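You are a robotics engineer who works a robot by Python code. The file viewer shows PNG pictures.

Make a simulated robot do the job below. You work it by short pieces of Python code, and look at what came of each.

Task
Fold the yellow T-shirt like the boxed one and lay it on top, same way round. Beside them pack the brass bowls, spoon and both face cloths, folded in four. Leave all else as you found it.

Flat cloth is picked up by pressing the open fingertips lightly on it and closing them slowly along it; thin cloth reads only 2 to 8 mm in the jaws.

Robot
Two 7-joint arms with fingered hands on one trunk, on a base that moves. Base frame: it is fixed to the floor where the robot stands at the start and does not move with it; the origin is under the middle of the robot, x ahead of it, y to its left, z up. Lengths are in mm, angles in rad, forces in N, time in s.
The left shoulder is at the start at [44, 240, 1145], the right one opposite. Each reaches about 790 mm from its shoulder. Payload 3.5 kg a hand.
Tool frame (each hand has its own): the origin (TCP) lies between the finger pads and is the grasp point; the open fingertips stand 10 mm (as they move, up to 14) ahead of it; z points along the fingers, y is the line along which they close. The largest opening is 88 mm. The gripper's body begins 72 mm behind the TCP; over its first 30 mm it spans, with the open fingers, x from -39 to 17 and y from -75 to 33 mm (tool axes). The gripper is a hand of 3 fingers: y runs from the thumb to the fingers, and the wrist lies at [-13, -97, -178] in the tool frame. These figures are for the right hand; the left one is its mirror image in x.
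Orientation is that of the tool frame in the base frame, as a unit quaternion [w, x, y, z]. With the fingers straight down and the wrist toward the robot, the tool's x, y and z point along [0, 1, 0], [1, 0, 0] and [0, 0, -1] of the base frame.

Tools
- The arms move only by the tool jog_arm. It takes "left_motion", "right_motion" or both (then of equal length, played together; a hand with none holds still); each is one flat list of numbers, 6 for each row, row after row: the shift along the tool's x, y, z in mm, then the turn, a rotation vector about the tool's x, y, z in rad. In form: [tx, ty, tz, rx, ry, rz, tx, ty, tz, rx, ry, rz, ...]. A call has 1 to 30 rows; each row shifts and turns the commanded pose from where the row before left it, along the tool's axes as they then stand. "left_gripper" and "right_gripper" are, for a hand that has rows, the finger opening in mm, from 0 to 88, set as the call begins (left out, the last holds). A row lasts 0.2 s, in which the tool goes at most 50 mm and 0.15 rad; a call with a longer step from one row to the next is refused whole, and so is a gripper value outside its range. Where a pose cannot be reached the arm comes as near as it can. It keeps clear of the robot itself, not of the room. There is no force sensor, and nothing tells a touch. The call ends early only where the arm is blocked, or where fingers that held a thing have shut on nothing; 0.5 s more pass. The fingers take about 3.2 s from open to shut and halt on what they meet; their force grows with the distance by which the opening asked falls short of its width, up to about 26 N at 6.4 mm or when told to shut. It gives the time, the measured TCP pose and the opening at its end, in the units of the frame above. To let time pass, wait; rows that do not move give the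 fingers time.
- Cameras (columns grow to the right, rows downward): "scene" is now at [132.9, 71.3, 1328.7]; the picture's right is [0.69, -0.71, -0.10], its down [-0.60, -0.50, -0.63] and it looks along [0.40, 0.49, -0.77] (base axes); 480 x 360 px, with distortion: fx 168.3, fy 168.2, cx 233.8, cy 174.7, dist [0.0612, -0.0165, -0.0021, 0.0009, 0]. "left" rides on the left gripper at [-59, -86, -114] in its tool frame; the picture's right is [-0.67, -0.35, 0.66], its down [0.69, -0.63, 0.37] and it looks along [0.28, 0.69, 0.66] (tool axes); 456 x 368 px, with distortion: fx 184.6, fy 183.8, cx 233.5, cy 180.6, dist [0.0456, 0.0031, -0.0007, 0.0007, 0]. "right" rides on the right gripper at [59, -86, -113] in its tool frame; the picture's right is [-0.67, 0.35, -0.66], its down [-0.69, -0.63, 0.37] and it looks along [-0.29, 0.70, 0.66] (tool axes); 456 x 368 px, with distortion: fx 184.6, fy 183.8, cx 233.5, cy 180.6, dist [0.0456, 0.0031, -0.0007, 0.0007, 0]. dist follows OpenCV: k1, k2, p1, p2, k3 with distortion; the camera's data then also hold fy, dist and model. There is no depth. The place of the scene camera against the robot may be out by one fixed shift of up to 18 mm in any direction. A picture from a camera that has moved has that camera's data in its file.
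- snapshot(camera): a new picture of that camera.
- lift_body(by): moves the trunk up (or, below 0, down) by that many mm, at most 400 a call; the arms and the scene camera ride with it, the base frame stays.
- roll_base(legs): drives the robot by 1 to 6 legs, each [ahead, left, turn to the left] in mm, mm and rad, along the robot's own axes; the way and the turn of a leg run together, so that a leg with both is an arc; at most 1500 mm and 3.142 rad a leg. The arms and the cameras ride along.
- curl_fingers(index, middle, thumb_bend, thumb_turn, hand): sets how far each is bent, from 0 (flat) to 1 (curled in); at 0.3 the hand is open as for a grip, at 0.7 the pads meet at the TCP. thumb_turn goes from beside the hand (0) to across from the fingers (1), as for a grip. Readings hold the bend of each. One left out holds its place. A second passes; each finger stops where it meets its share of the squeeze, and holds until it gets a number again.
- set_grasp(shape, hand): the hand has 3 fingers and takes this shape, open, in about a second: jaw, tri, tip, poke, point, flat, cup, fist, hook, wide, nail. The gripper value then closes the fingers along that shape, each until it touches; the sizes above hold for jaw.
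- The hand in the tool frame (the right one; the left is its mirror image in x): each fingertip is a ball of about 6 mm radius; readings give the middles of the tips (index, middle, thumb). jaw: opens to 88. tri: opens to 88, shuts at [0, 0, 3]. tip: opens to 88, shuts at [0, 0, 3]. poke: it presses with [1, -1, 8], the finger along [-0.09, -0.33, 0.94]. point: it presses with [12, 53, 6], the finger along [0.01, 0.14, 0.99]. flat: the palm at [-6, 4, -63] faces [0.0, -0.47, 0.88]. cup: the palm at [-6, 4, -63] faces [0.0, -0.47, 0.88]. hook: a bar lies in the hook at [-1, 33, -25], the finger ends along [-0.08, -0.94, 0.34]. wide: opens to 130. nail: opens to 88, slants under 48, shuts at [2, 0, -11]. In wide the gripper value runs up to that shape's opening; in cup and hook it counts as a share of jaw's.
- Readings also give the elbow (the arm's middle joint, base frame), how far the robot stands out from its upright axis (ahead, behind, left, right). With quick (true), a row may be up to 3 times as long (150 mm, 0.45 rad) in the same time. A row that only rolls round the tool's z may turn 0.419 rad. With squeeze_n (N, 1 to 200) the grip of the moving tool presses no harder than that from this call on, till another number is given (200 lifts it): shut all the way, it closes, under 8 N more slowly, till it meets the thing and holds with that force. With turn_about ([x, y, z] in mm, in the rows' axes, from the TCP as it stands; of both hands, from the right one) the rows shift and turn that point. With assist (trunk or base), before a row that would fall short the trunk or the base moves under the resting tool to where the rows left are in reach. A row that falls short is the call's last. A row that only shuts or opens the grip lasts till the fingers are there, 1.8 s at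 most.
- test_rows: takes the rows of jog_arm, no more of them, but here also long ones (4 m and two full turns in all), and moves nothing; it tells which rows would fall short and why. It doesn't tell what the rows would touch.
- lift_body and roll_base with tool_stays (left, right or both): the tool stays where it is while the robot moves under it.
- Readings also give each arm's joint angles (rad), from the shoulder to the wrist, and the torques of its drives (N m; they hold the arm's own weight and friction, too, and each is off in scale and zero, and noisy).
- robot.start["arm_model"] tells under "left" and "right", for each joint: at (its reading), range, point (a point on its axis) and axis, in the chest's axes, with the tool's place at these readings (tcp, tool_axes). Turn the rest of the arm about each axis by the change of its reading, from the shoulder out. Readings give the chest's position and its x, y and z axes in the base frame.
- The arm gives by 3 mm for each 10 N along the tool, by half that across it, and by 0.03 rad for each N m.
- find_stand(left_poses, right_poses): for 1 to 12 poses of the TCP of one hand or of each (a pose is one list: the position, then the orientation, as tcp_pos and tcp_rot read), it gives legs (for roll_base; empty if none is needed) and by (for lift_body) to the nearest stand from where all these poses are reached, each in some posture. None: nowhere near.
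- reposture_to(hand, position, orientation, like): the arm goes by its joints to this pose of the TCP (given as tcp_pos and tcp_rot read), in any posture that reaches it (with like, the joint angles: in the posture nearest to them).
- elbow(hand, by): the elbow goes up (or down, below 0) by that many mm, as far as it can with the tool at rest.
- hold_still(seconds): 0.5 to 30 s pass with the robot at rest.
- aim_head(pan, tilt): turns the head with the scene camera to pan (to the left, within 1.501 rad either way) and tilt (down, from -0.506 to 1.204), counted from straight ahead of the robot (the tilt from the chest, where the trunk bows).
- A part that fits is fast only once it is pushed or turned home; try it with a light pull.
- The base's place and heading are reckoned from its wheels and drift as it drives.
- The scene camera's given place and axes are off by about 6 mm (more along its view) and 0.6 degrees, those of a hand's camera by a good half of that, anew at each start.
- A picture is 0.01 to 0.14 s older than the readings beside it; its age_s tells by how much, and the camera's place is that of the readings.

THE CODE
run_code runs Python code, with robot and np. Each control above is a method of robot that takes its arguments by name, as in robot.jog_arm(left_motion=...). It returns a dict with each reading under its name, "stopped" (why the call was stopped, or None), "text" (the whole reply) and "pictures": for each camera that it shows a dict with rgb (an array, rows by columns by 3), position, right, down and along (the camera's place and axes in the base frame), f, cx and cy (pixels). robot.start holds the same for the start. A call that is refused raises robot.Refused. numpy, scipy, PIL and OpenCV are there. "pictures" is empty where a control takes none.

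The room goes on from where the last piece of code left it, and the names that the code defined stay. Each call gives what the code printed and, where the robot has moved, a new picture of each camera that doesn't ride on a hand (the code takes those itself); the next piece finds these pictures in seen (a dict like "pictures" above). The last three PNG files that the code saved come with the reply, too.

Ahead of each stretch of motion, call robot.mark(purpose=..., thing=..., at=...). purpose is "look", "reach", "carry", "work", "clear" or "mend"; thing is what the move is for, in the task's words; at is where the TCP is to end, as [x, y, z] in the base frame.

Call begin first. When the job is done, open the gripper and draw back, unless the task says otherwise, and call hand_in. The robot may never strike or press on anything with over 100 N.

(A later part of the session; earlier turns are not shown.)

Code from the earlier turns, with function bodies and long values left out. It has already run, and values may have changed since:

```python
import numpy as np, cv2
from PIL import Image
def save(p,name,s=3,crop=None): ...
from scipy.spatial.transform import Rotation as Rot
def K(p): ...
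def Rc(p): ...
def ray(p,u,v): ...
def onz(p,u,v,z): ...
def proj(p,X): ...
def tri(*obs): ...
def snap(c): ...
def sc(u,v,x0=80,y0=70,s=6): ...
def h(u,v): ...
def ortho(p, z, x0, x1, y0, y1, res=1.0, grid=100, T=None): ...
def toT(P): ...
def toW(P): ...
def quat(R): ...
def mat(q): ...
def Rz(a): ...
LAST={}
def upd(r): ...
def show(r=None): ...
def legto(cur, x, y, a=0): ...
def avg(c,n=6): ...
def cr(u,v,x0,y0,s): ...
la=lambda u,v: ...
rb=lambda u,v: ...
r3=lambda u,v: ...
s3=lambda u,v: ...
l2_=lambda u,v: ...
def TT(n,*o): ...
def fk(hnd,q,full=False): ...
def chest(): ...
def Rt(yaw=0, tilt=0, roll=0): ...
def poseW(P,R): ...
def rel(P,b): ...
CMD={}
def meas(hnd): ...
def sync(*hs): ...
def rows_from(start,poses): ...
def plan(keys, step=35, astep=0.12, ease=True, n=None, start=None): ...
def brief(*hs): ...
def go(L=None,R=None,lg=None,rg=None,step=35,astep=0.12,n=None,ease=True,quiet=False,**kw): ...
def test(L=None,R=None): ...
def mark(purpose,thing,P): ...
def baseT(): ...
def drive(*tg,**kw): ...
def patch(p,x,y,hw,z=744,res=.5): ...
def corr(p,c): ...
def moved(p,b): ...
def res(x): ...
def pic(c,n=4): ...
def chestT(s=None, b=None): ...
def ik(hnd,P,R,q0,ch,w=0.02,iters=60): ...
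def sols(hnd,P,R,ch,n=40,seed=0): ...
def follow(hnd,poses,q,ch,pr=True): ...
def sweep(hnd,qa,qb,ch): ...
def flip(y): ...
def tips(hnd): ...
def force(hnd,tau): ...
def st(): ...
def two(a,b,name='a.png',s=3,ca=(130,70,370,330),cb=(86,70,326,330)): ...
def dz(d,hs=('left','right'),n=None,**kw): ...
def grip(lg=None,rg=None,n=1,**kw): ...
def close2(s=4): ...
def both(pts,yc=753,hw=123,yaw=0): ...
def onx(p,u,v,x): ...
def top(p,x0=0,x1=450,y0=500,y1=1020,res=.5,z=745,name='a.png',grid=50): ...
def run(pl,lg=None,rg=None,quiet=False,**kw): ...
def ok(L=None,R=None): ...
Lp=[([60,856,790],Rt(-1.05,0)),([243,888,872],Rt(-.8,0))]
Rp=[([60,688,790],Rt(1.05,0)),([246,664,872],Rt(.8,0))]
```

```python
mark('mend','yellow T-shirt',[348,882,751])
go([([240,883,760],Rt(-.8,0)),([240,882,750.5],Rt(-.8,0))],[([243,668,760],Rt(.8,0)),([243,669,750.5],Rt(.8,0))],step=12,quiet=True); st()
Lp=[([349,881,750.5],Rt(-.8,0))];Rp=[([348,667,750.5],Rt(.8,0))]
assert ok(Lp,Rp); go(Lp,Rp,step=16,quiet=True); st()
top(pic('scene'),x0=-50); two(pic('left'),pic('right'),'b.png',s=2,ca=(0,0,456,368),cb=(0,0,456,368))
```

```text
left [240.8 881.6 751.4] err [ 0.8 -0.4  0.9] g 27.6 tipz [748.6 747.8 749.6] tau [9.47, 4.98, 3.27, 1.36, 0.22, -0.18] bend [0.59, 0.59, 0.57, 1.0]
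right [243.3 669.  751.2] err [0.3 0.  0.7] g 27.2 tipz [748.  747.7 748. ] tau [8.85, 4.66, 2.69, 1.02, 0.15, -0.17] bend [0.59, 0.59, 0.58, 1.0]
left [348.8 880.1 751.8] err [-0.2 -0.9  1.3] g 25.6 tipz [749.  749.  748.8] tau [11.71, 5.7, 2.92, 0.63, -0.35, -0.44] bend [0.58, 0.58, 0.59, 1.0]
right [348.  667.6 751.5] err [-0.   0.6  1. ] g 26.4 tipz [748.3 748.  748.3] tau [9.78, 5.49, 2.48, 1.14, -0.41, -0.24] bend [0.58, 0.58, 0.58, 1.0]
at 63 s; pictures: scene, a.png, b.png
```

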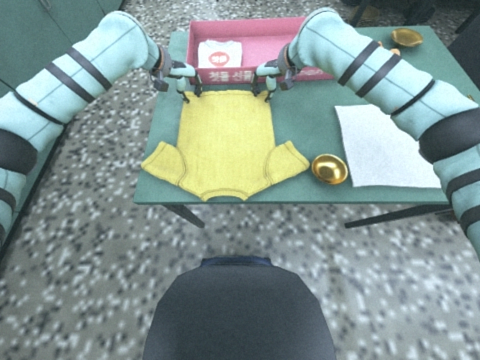

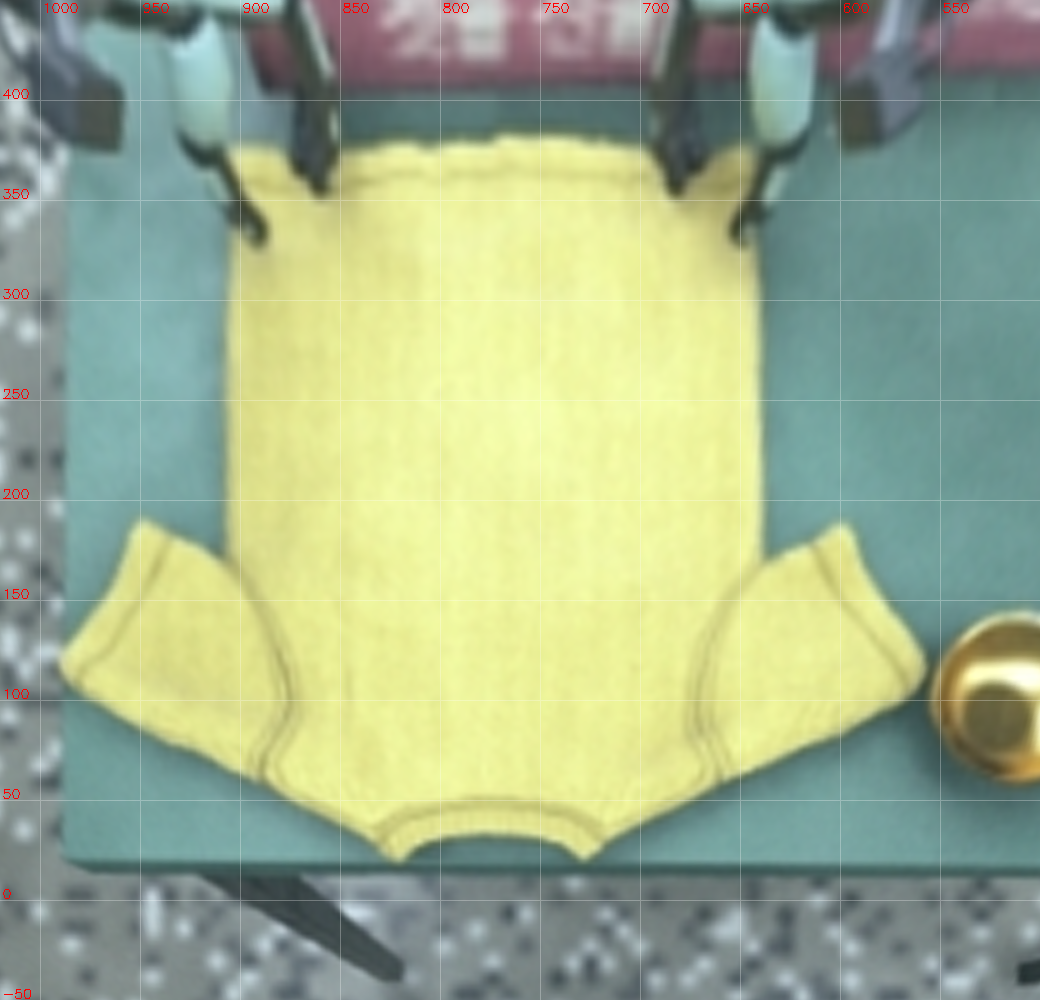

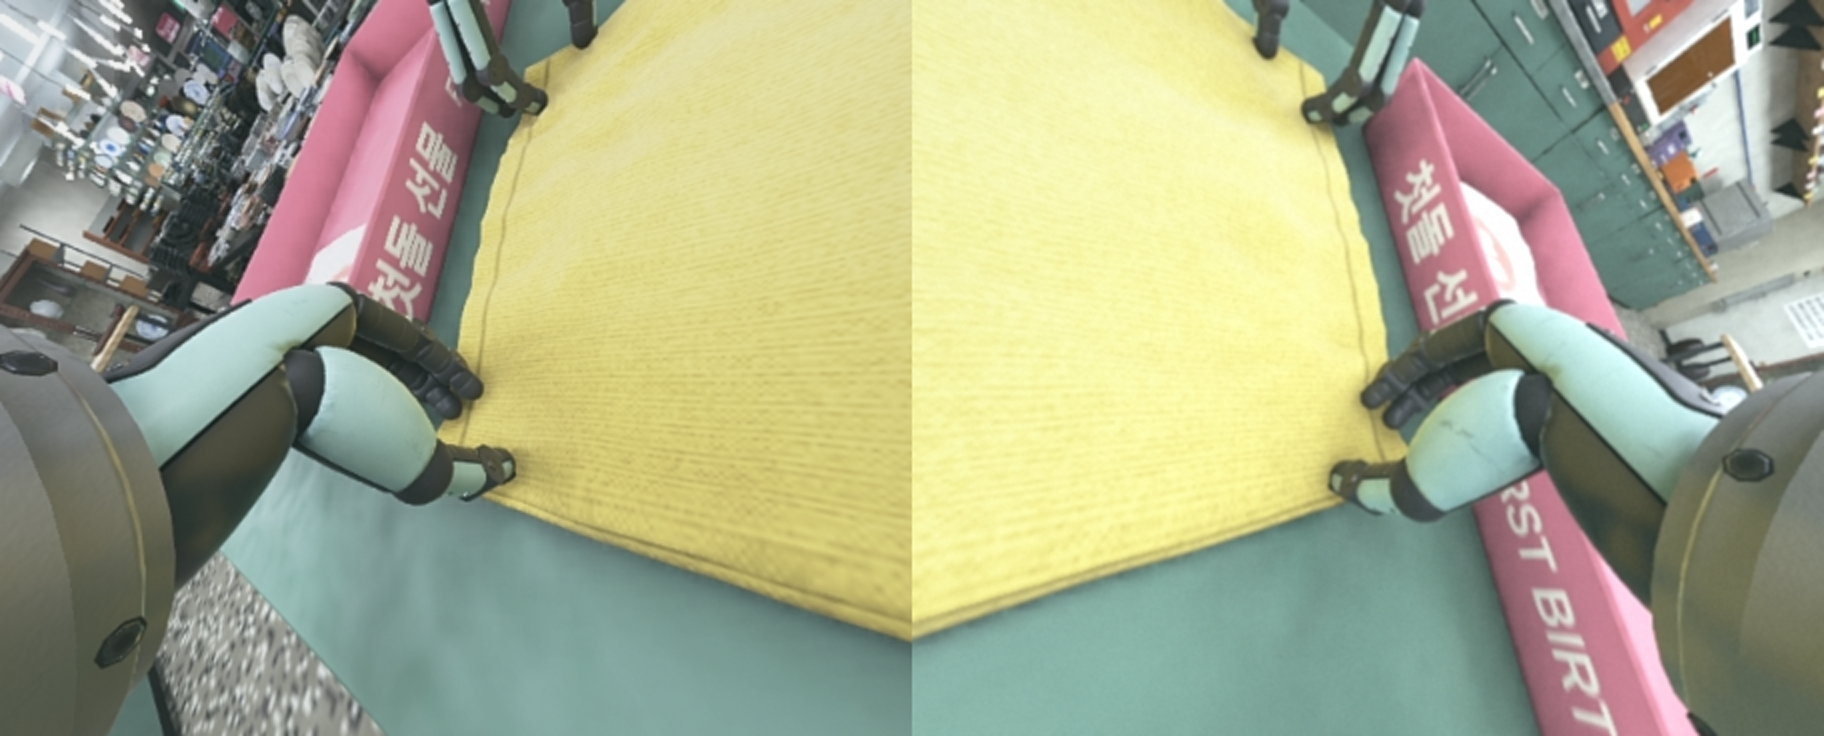

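```python
def Rx(a): return Rot.from_rotvec([a,0,0]).as_matrix()
def arc(P0,y1,R0,a1,h,z1,n=6,dx=0):
    out=[]
    for t in np.linspace(0,1,n+1)[1:]:
        ph=t*np.pi; y=P0[1]+(y1-P0[1])*(1-np.cos(ph))/2
        out.append((np.array([P0[0]+dx*t,y,751+(z1-751)*t+(h-(z1-751)/2)*np.sin(ph)]),Rx(a1*t)@R0))
    return out
RL=Rx(-.1)@Rt(0,0); RR=Rt(1.06,-.02)
Lp=[([349,884,768],Rt(-.7,0)),([348,895,775],Rt(-.3,0)),([349,897,768],RL),([349,897,763],RL)]
Rp=[([340,675,775],Rt(.8,0)),([230,810,815],Rt(.95,0)),([152,940,785],RR),([145,952,763],RR)]
La=arc([332,897],812,RL,.6,40,764); Ra=arc([135,935],776,RR,.6,72,764)
assert ok(Lp+La,Rp+Ra)
follow('left',[CMD['left']]+Lp+La,LAST['left_joint angles'],chestT()); follow('right',[CMD['right']]+Rp+Ra,LAST['right_joint angles'],chestT())
mark('reach','yellow T-shirt',[145,952,763])
go(Lp,Rp,lg=34,rg=40,step=40); st()
L=pic('left');R=pic('right'); two(L,R,'b.png',s=2,ca=(0,0,456,368),cb=(0,0,456,368))
Image.fromarray(np.hstack([top(L,280,420,820,960,.25,name=None,grid=20),top(R,80,220,880,1020,.25,name=None,grid=20)])).save('a.png')
```

```text
left [349. 881. 750.] [ 1.4   0.83 -0.82  1.33  1.65 -1.24  0.22] 0.0 0.0 [  55. 1121.  902.]
  left [349 884 768] [ 1.42  0.86 -0.83  1.39  1.6  -1.26  0.39] 0.0 0.0 [  55. 1127.  913.]
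  left [348 895 775] [ 1.45  0.9  -0.9   1.52  1.37 -1.37  1.01] 0.0 0.0 [  53. 1134.  923.]
  left [349 897 768] [ 1.44  0.89 -0.91  1.55  1.28 -1.45  1.4 ] 0.1 0.001 [  53. 1133.  917.]
  left [349 897 763] [ 1.43  0.89 -0.92  1.55  1.27 -1.44  1.4 ] 0.0 0.0 [  52. 1132.  915.]
  left [332. 891. 770.] [ 1.47  0.88 -0.96  1.62  1.28 -1.59  1.5 ] 0.1 0.0 [  57. 1128.  923.]
  left [332. 876. 784.] [ 1.55  0.82 -1.01  1.59  1.31 -1.73  1.56] 0.1 0.0 [  71. 1105.  935.]
  left [332. 854. 791.] [ 1.62  0.73 -1.06  1.54  1.33 -1.85  1.61] 0.1 0.0 [  84. 1075.  943.]
  left [332. 833. 789.] [ 1.68  0.63 -1.12  1.46  1.34 -1.95  1.65] 0.1 0.0 [  93. 1042.  946.]
  left [332. 818. 779.] [ 1.71  0.54 -1.17  1.37  1.33 -2.01  1.66] 0.1 0.0 [  97. 1012.  944.]
  left [332. 812. 764.] [ 1.71  0.47 -1.23  1.29  1.3  -2.06  1.66] 0.1 0.0 [ 98. 990. 939.]
  right [348. 667. 750.] [ 1.46  0.75 -0.88  1.32  1.58 -1.23  0.33] 0.1 0.0 [ 69. 406. 904.]
  right [340 675 775] [ 1.49  0.77 -0.88  1.37  1.6  -1.28  0.4 ] 0.0 0.0 [ 72. 404. 916.]
  right [230 810 815] [ 1.63  0.62 -0.99  1.67  1.55 -1.42  0.81] 0.0 0.0 [ 92. 458. 934.]
  right [152 940 785] [ 1.71  0.26 -1.11  1.53  1.41 -1.41  0.95] 0.0 0.0 [ 91. 569. 924.]
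  right [145 952 763] [ 1.69  0.21 -1.14  1.5   1.35 -1.38  0.96] 0.0 0.0 [ 86. 580. 912.]
  right [135. 924. 786.] [ 1.63  0.35 -1.1   1.71  1.32 -1.36  1.02] 0.1 0.0 [ 91. 536. 906.]
  right [135. 895. 812.] [ 1.58  0.47 -1.03  1.86  1.32 -1.31  1.01] 0.1 0.0 [ 90. 495. 903.]
  right [135. 856. 823.] [ 1.47  0.62 -0.95  2.01  1.31 -1.23  0.96] 0.1 0.001 [ 77. 443. 890.]
  right [135. 816. 816.] [ 1.32  0.75 -0.87  2.11  1.29 -1.08  0.84] 0.1 0.001 [ 51. 394. 868.]
  right [135. 787. 795.] [ 1.15  0.83 -0.82  2.14  1.26 -0.9   0.67] 0.1 0.001 [ 16. 357. 843.]
  right [135. 776. 764.] [ 1.    0.85 -0.81  2.11  1.24 -0.69  0.46] 0.0 0.0 [-14. 342. 819.]
left [350.6 897.7 760.3] err [ 1.6  0.7 -2.7] 0.005 grip 33.6 q [1.424, 0.885, -0.908, 1.562, 1.264, -1.452, 1.41] el [  51. 1135.  913.]
right [146.4 952.  760.1] err [ 1.4 -0.  -2.9] 0.005 grip 41.2 q [1.691, 0.225, -1.148, 1.524, 1.351, -1.388, 0.979] el [ 87. 580. 914.]
left [350.6 897.7 760.3] err [ 1.6  0.7 -2.7] g 33.6 tipz [757.6 756.  756.9] tau [14.64, 5.52, 6.05, 1.94, -0.22, 0.15] bend [0.55, 0.55, 0.55, 1.0]
right [146.4 952.  760.1] err [ 1.4 -0.  -2.9] g 41.2 tipz [756.4 757.4 757.9] tau [11.62, 2.41, 4.8, 1.78, -0.17, 0.14] bend [0.52, 0.52, 0.51, 1.0]
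at 67 s; pictures: scene, b.png, a.png
```

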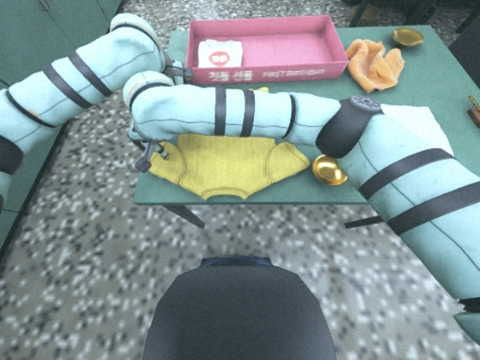

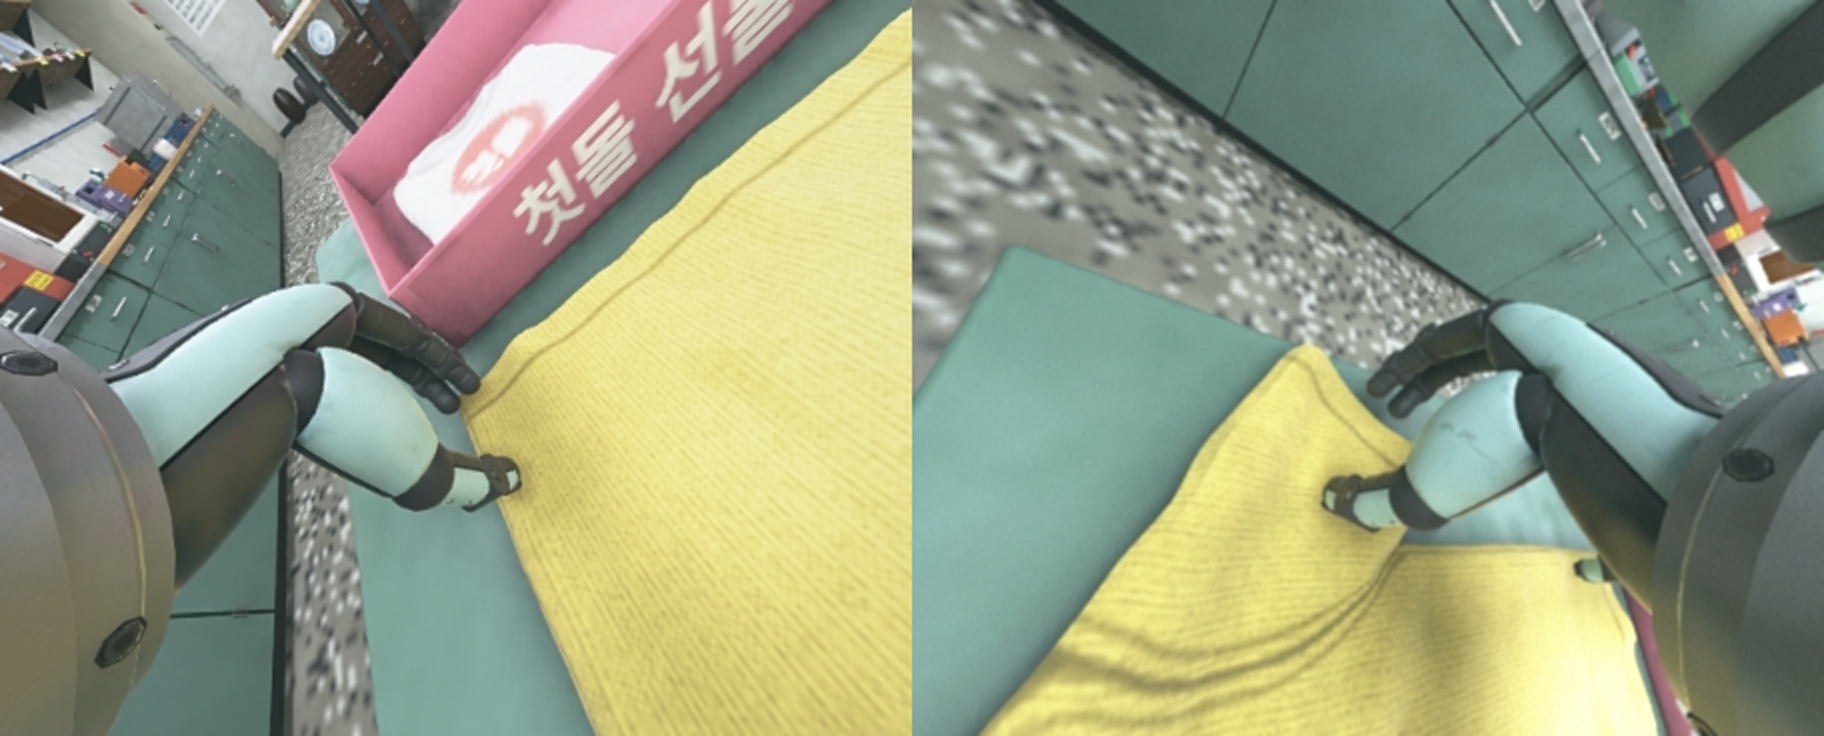

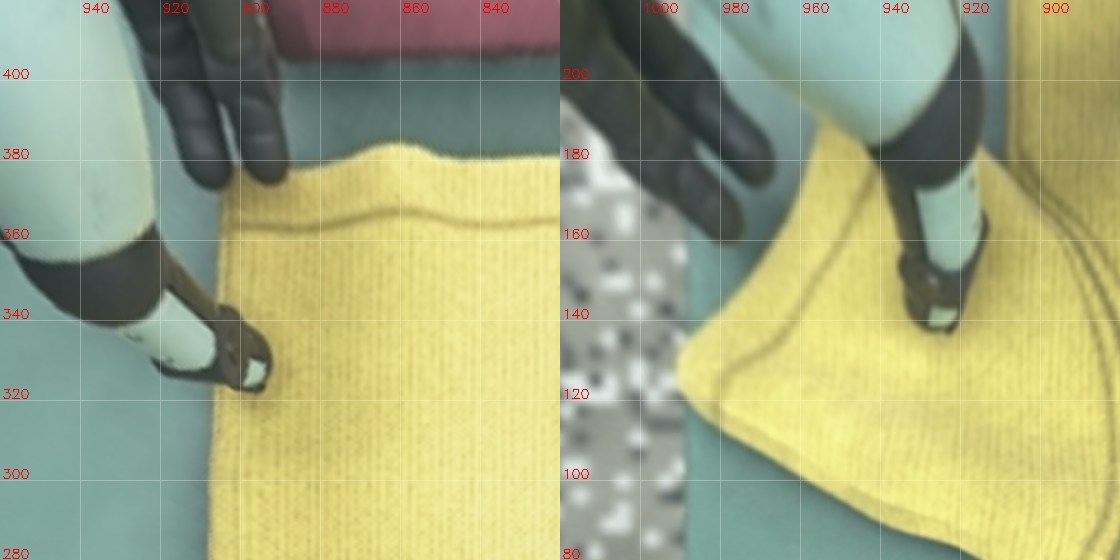

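```python
def press(targets,depth=2.0,zc=751.3):
    # targets: {hand:(x,y)} ; go down till the tips press by about depth mm
    k={}
    for hnd,(x_,y_) in targets.items():
        e=meas(hnd)[0]-CMD[hnd][0]; k[hnd]=[(np.array([x_,y_,zc-depth])-e*[1,1,.7],CMD[hnd][1])]
    go(k.get('left'),k.get('right'),step=8,quiet=True)
def pinch(shift,n=None):
    # close; shift: {hand: mm along the tool's y made during the closing}
    k={hnd:[(CMD[hnd][0]+np.r_[(CMD[hnd][1][:,1]*s)[:2],0],CMD[hnd][1])] for hnd,s in shift.items()}
    w=max(LAST[hnd+'_grip_width'] for hnd in shift); n=n or int(np.ceil(w/27.5/.2))
    pl=plan(k,n=n,ease=False)
    for hnd in pl: pl[hnd]=pl[hnd]+[pl[hnd][-1]]*2
    run(pl,0 if 'left' in k else None,0 if 'right' in k else None,quiet=True)
mark('reach','yellow T-shirt',[145,952,750])
press({'left':(349,899),'right':(146,952)}); st()
pinch({'left':-14,'right':-14}); st()
def full2(name='b.png'):
    global L,R
    L=pic('left');R=pic('right'); two(L,R,name,s=2,ca=(0,0,456,368),cb=(0,0,456,368))
full2()
```

```text
left [348.2 898.9 752. ] err [0.8 0.6 0.8] g 33.6 tipz [749.3 747.8 749.3] tau [10.74, 4.62, 3.24, 0.91, 0.34, -0.37] bend [0.55, 0.55, 0.55, 1.0]
right [145.  951.7 750.6] err [ 0.4 -0.3 -0.7] g 41.2 tipz [746.9 748.  748.5] tau [10.27, 1.03, 3.19, 1.19, 0.11, -0.04] bend [0.52, 0.52, 0.51, 1.0]
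left [333.6 899.1 752.2] err [0.1 0.8 1. ] g 0.0 tipz [749.1 747.9 749. ] tau [10.41, 5.0, 3.3, 1.07, 0.09, -0.1] bend [0.68, 0.72, 0.7, 1.0]
right [138.7 940.8 751.5] err [1.  1.  0.2] g 0.0 tipz [749.3 747.1 749. ] tau [9.28, 1.55, 2.42, 1.24, 0.18, -0.23] bend [0.7, 0.71, 0.69, 1.0]
at 70 s; pictures: scene, b.png
```

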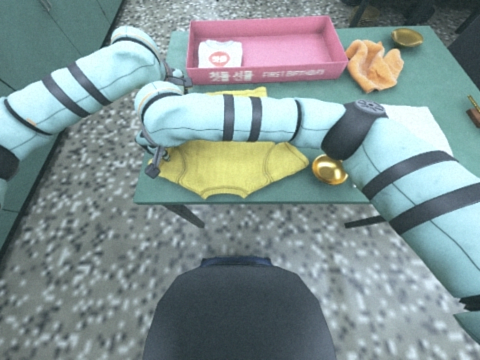

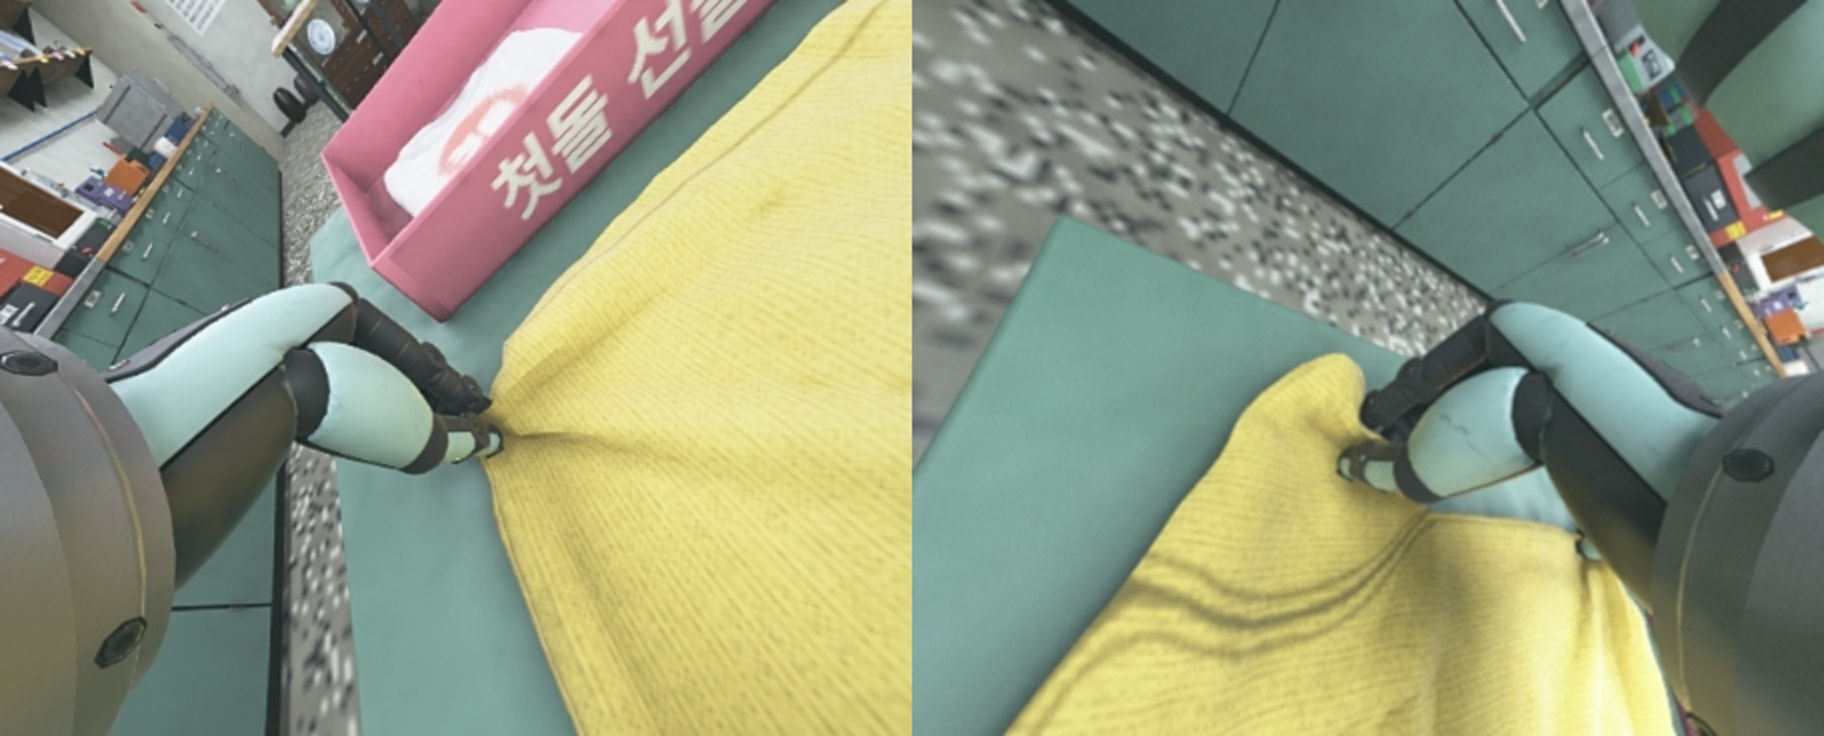

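```python
mark('work','yellow T-shirt',[135,776,764])
La=arc([334,899],812,RL,.6,42,764); Ra=arc([137,938],776,RR,.5,72,764)
assert ok(La,Ra)
go(La[:3],Ra[:3],step=20); full2()
```

```text
left [334.9 855.3 790.1] err [ 0.9 -0.2 -2.9] 0.004 grip 0.0 q [1.62, 0.728, -1.045, 1.545, 1.332, -1.878, 1.618] el [  83. 1076.  941.]
right [138.3 857.7 820. ] err [ 1.3  0.7 -3. ] 0.009 grip 0.0 q [1.524, 0.609, -0.974, 1.991, 1.356, -1.281, 0.993] el [ 82. 453. 903.]
at 73 s; pictures: scene, b.png
```

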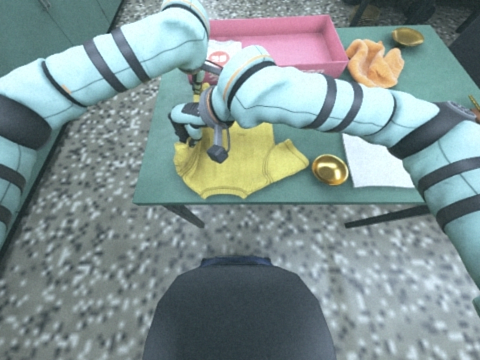

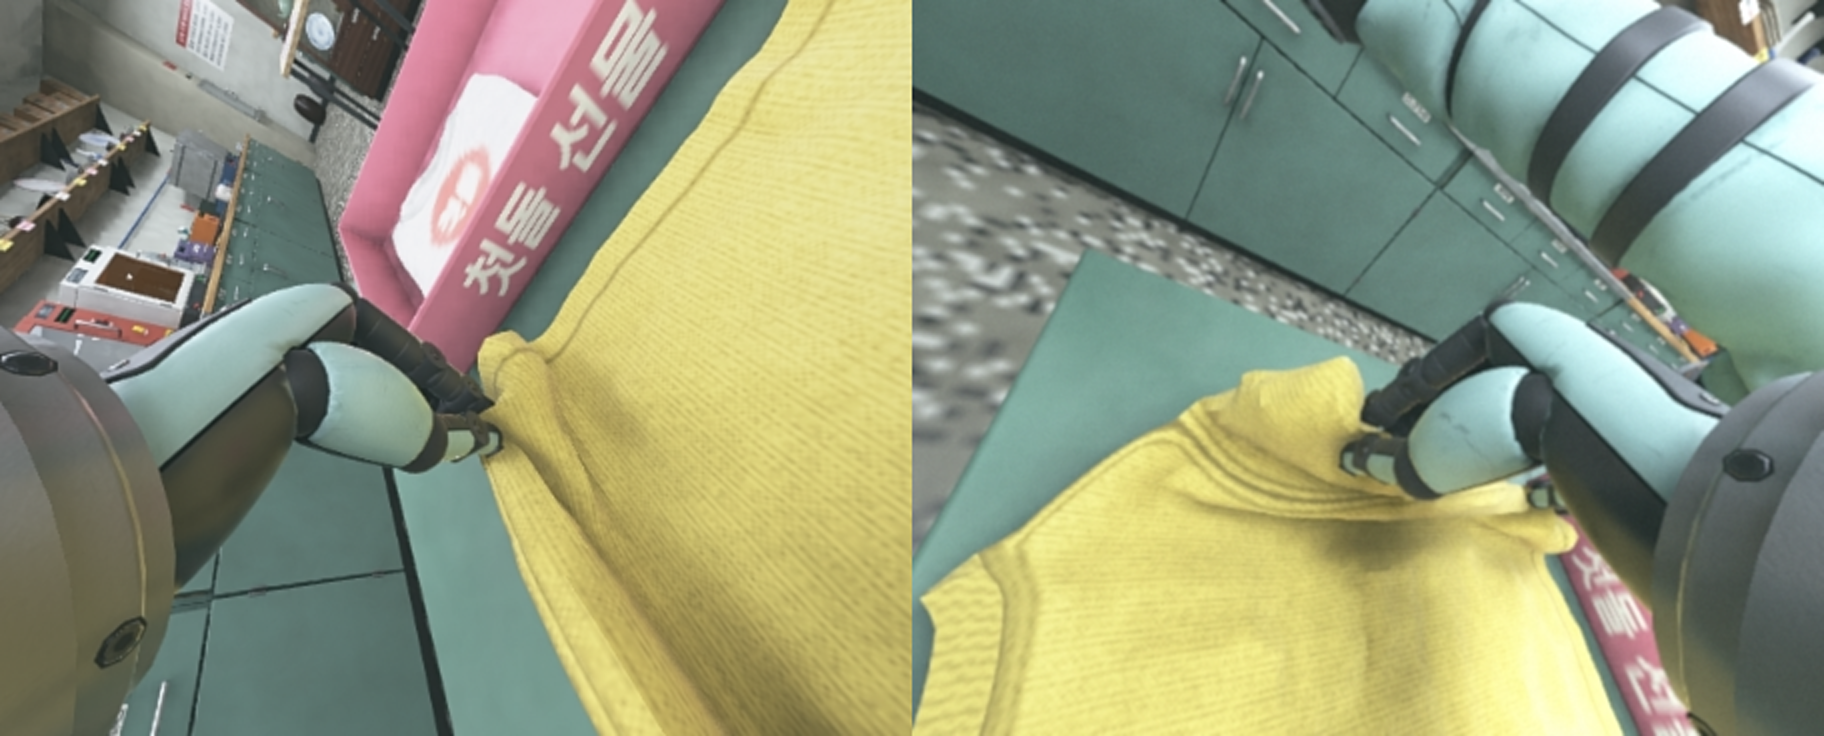

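```python
go(La[3:],Ra[3:],step=20); full2(); S=pic('scene'); top(S,x0=-20);
```

```text
left [333.9 812.2 760.9] err [-0.1  0.2 -3.1] 0.002 grip 0.0 q [1.703, 0.459, -1.204, 1.295, 1.295, -2.08, 1.665] el [ 96. 991. 935.]
right [138.9 775.7 761.5] err [ 1.9 -0.3 -2.5] 0.008 grip 0.0 q [1.077, 0.852, -0.836, 2.126, 1.236, -0.826, 0.574] el [  0. 349. 833.]
at 75 s; pictures: scene, b.png, a.png
```

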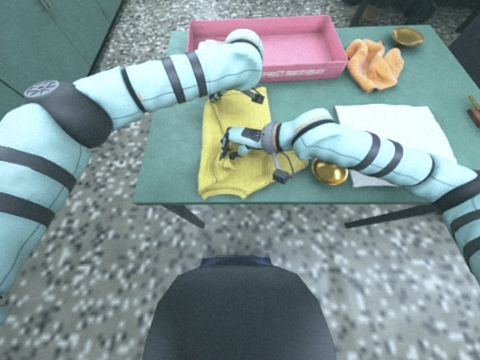

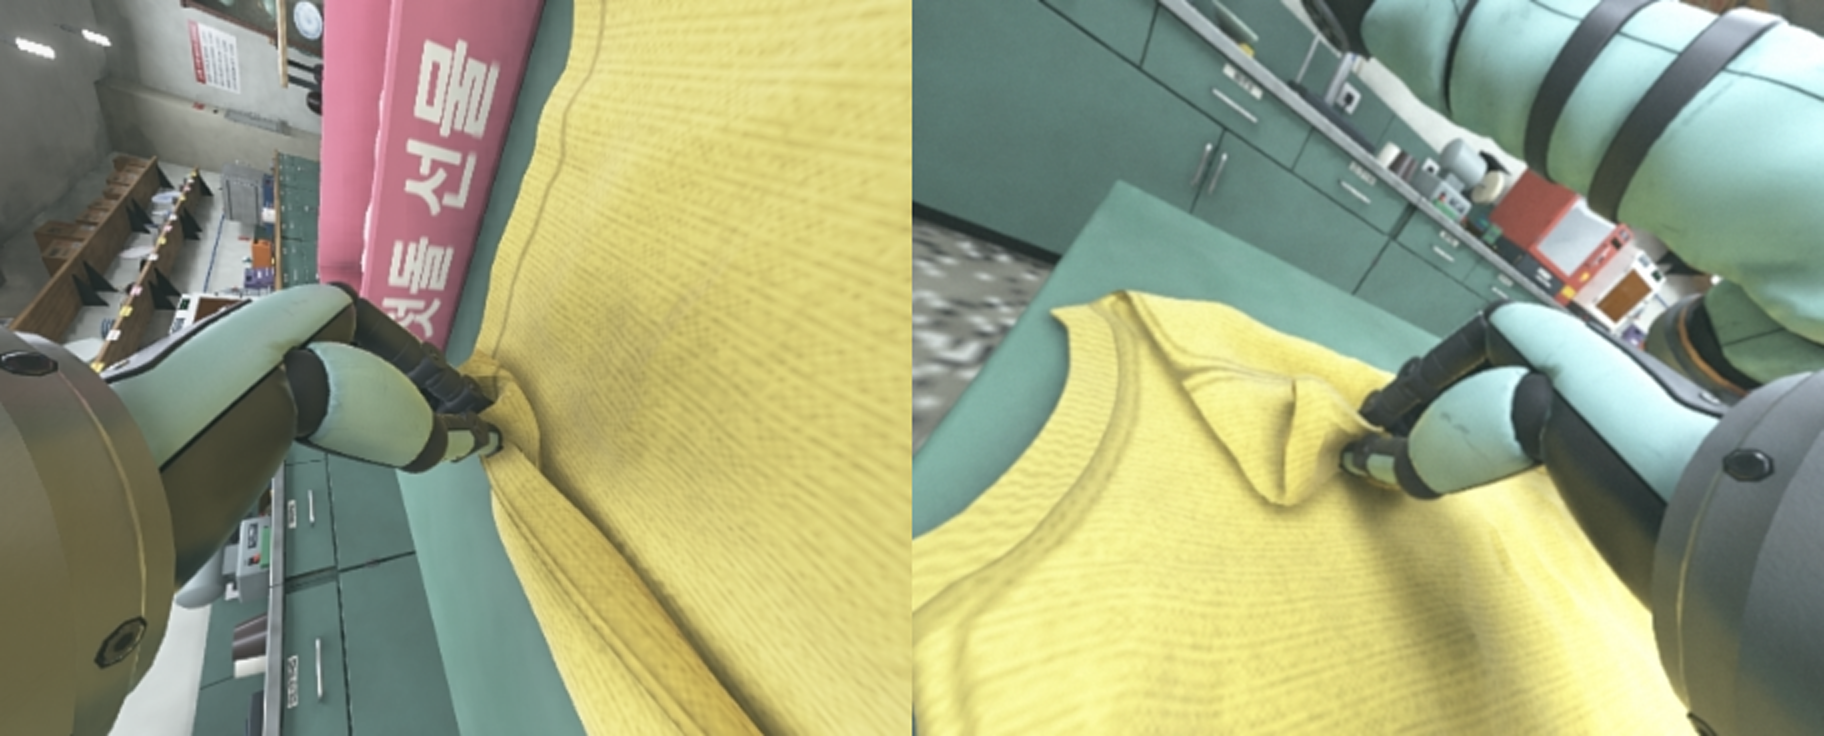

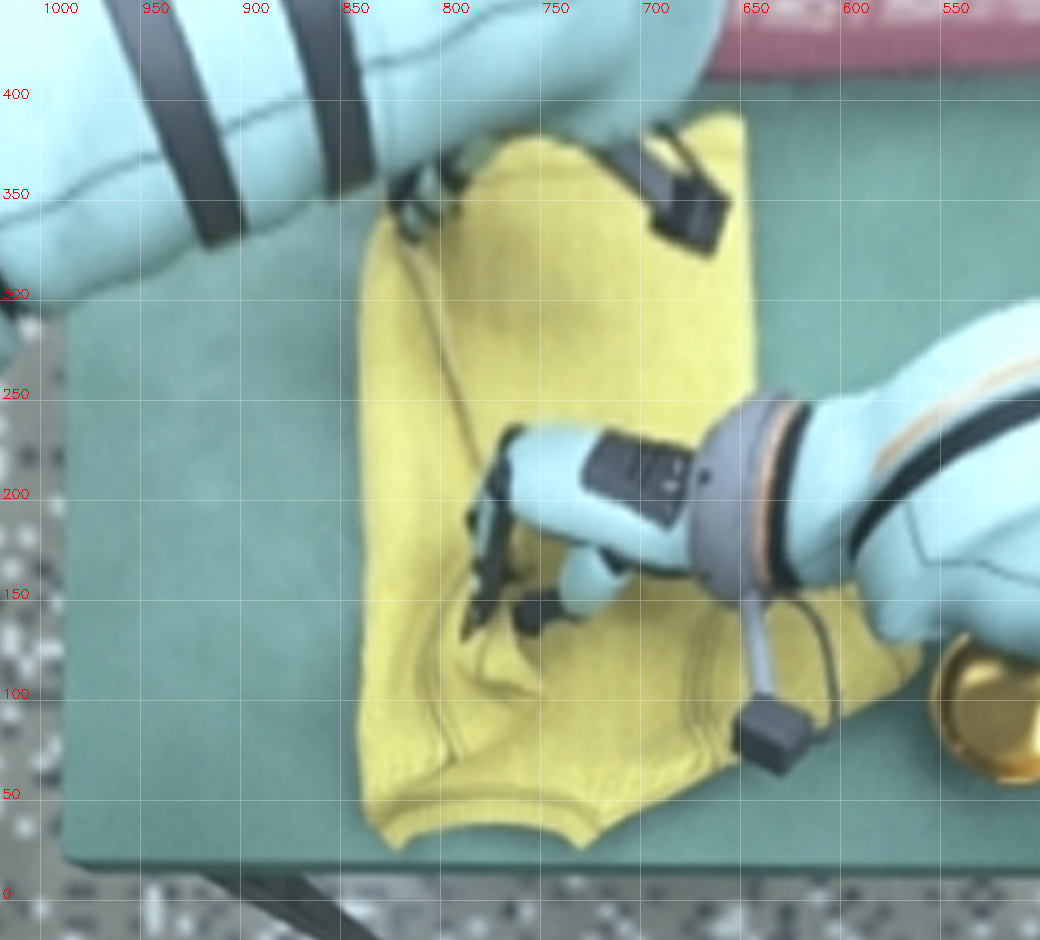

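```python
mark('clear','yellow T-shirt',[335,800,810])
Pl,Rl=CMD['left']; Pr,Rr=CMD['right']
go([(Pl+[4,0,0],Rl),(Pl+[10,-2,1],Rl),(Pl+[12,-8,2],Rl)],[(Pr+[0,4,0],Rr),(Pr+[0,8,0],Rr),(Pr+[0,10,0],Rr)],lg=30,n=6,ease=False,quiet=True)
go([(Pl+[10,-14,20],Rx(-.1)@Rl),(Pl+[0,-10,55],Rx(-.4)@Rl)],step=20,quiet=True)
full2(); S=pic('scene'); top(S,x0=-20);
```

```text
at 79 s; pictures: scene, b.png, a.png
```

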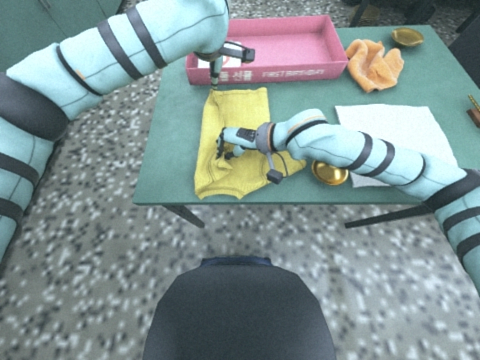

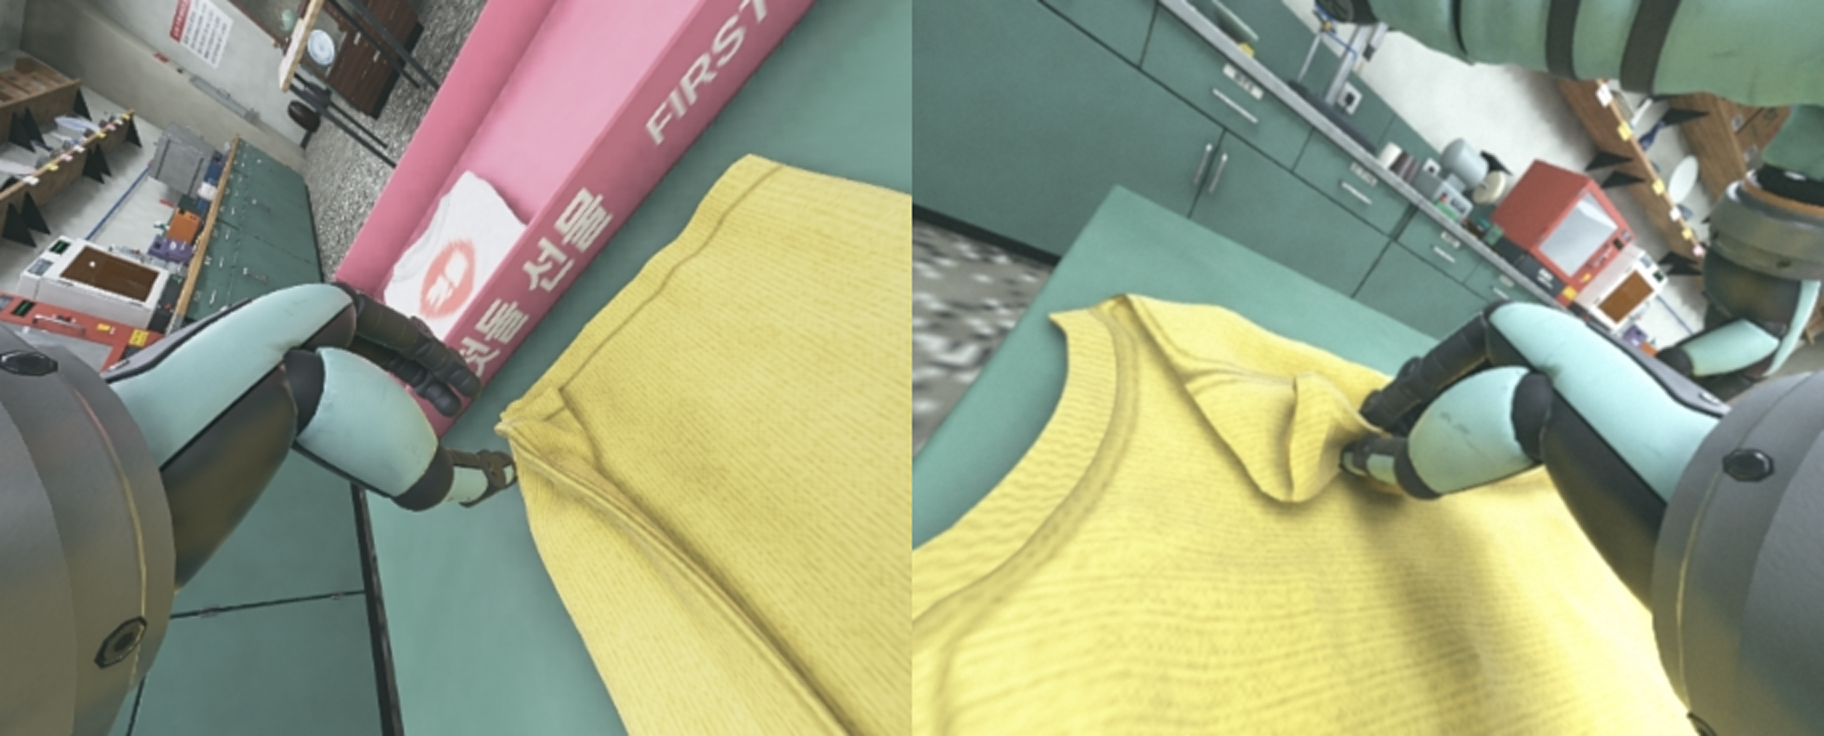

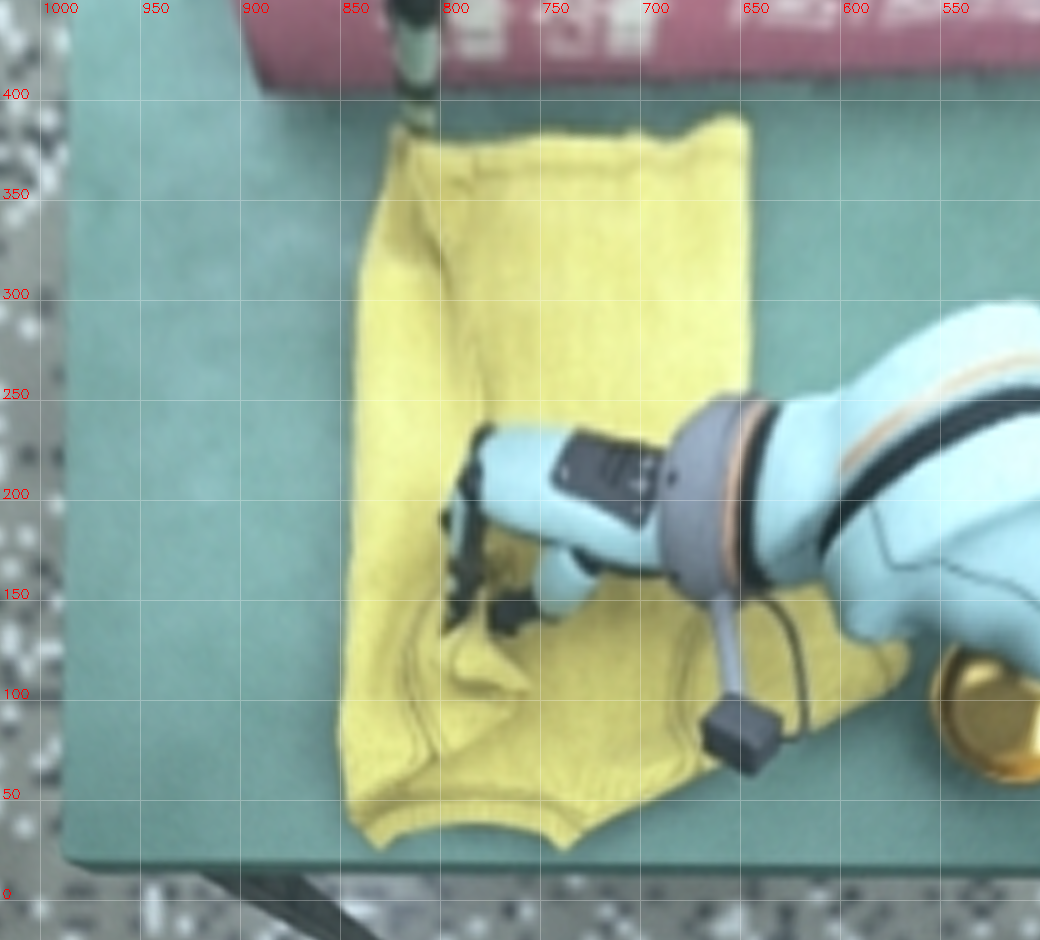

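```python
def ob(p,x,y,z=745): return (p,*proj(p,toW([x,y,z]))[0])
TT('tip',ob(S,388,820),(L,*cr(499,428,0,0,2)))
TT('seam',ob(S,320,799),(L,*cr(600,497,0,0,2)))
save(L,'a.png',10,(220,160,340,290)); save(S,'b.png',12,(185,75,285,150))
```

```text
tip [352.9 814.5 773.6] [0.5, 0.5]
seam [298.6 794.7 764.1] [2.2, 2.2]
at 79 s; pictures: a.png, b.png
```

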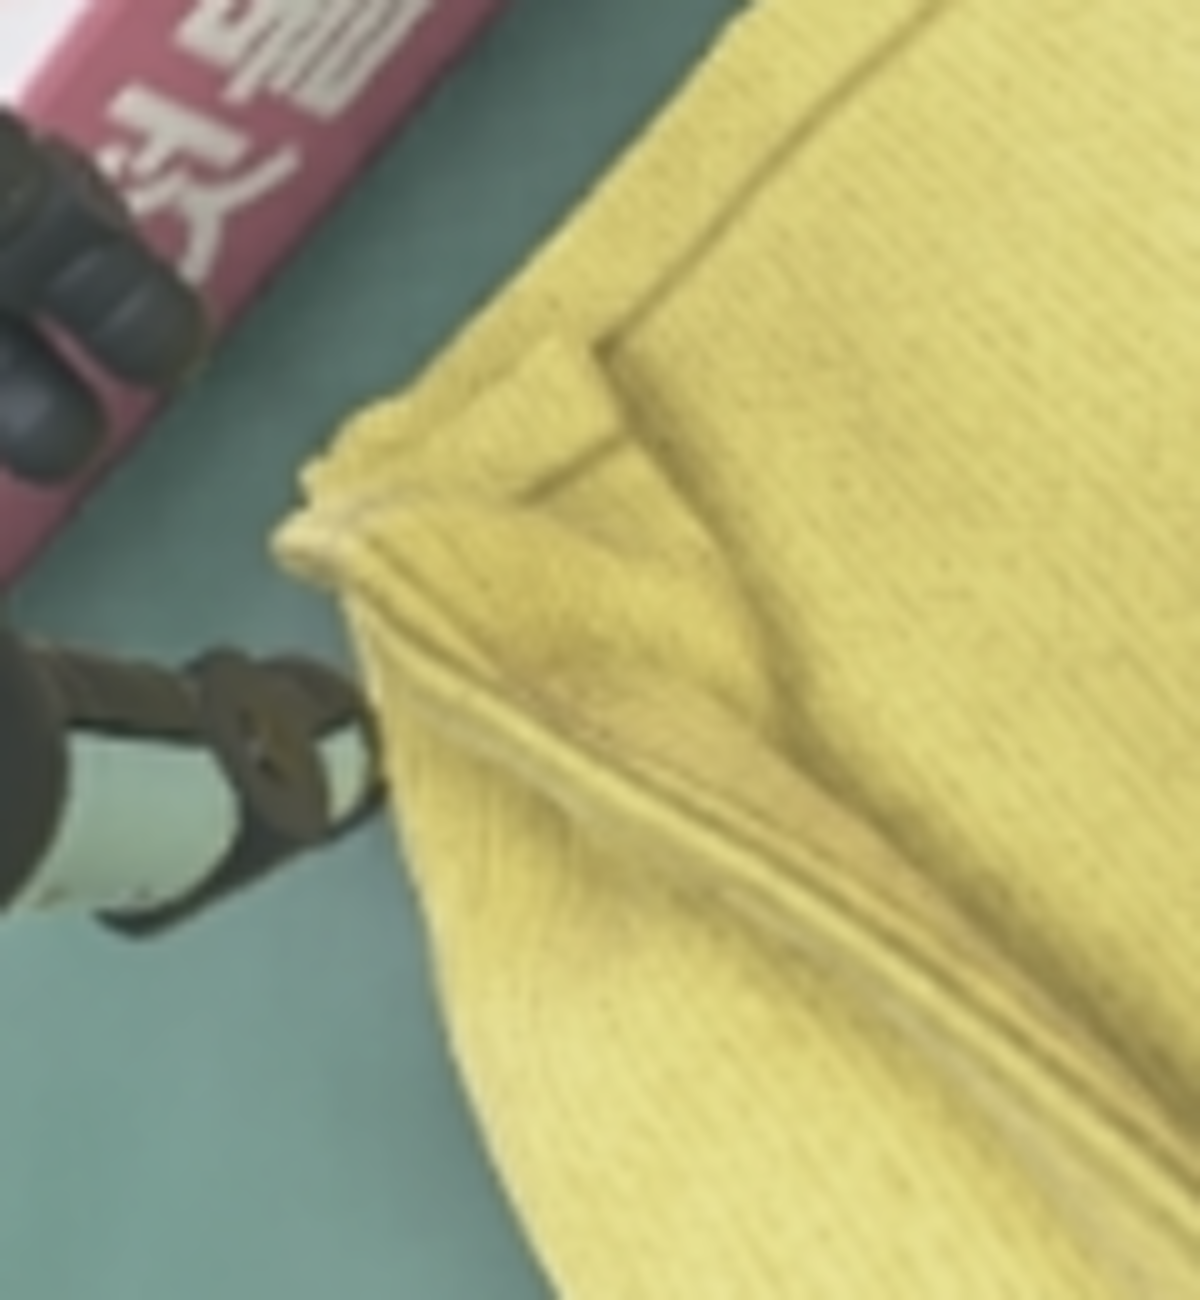

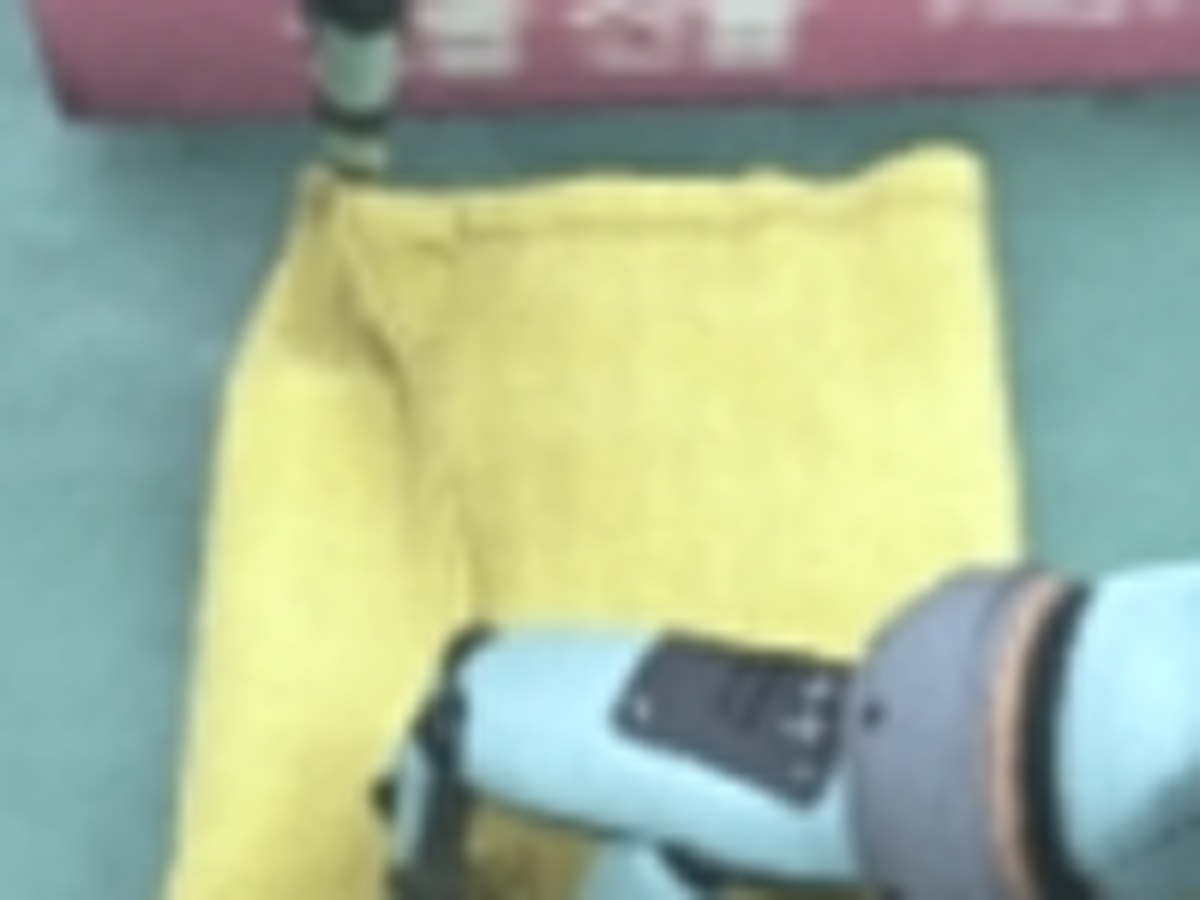

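```python
def Ry(a): return Rot.from_rotvec([0,a,0]).as_matrix()
mark('clear','yellow T-shirt',[150,740,800])
Pr,Rr=CMD['right']; yv=Rr[:,1]
go(R=[(Pr-yv*6+[0,-2,3],Rr),(Pr-yv*11+[0,-8,7],Rr)],rg=22,n=5,ease=False,quiet=True)
RF=Ry(-.45)@Rt(-1.25,0)
Lp=[([338,804,812],Ry(-.25)@Rt(-.6,0)),([337,806,795],RF),([340,807,785],RF)]
Rp=[(Pr+[0,-45,30],Rx(-.1)@Rr),([210,640,815],Rt(1.0,.1)),([280,570,815],Rt(1.0,0))]
assert ok(Lp,Rp)
mark('mend','yellow T-shirt',[345,808,766])
go(Lp,Rp,lg=32,step=35)
full2(); S=pic('scene'); top(S,x0=-20);
```

```text
left [340.1 807.4 782.6] err [ 0.1  0.4 -2.4] 0.004 grip 32.0 q [1.459, 0.855, -0.96, 1.583, 1.422, -0.932, -0.126] el [  58. 1124.  917.]
right [281.7 571.9 813.6] err [ 1.7  1.9 -1.4] 0.002 grip 23.2 q [1.405, 1.168, -0.833, 1.663, 1.976, -1.286, 0.112] el [ 13. 306. 955.]
at 84 s; pictures: scene, b.png, a.png
```

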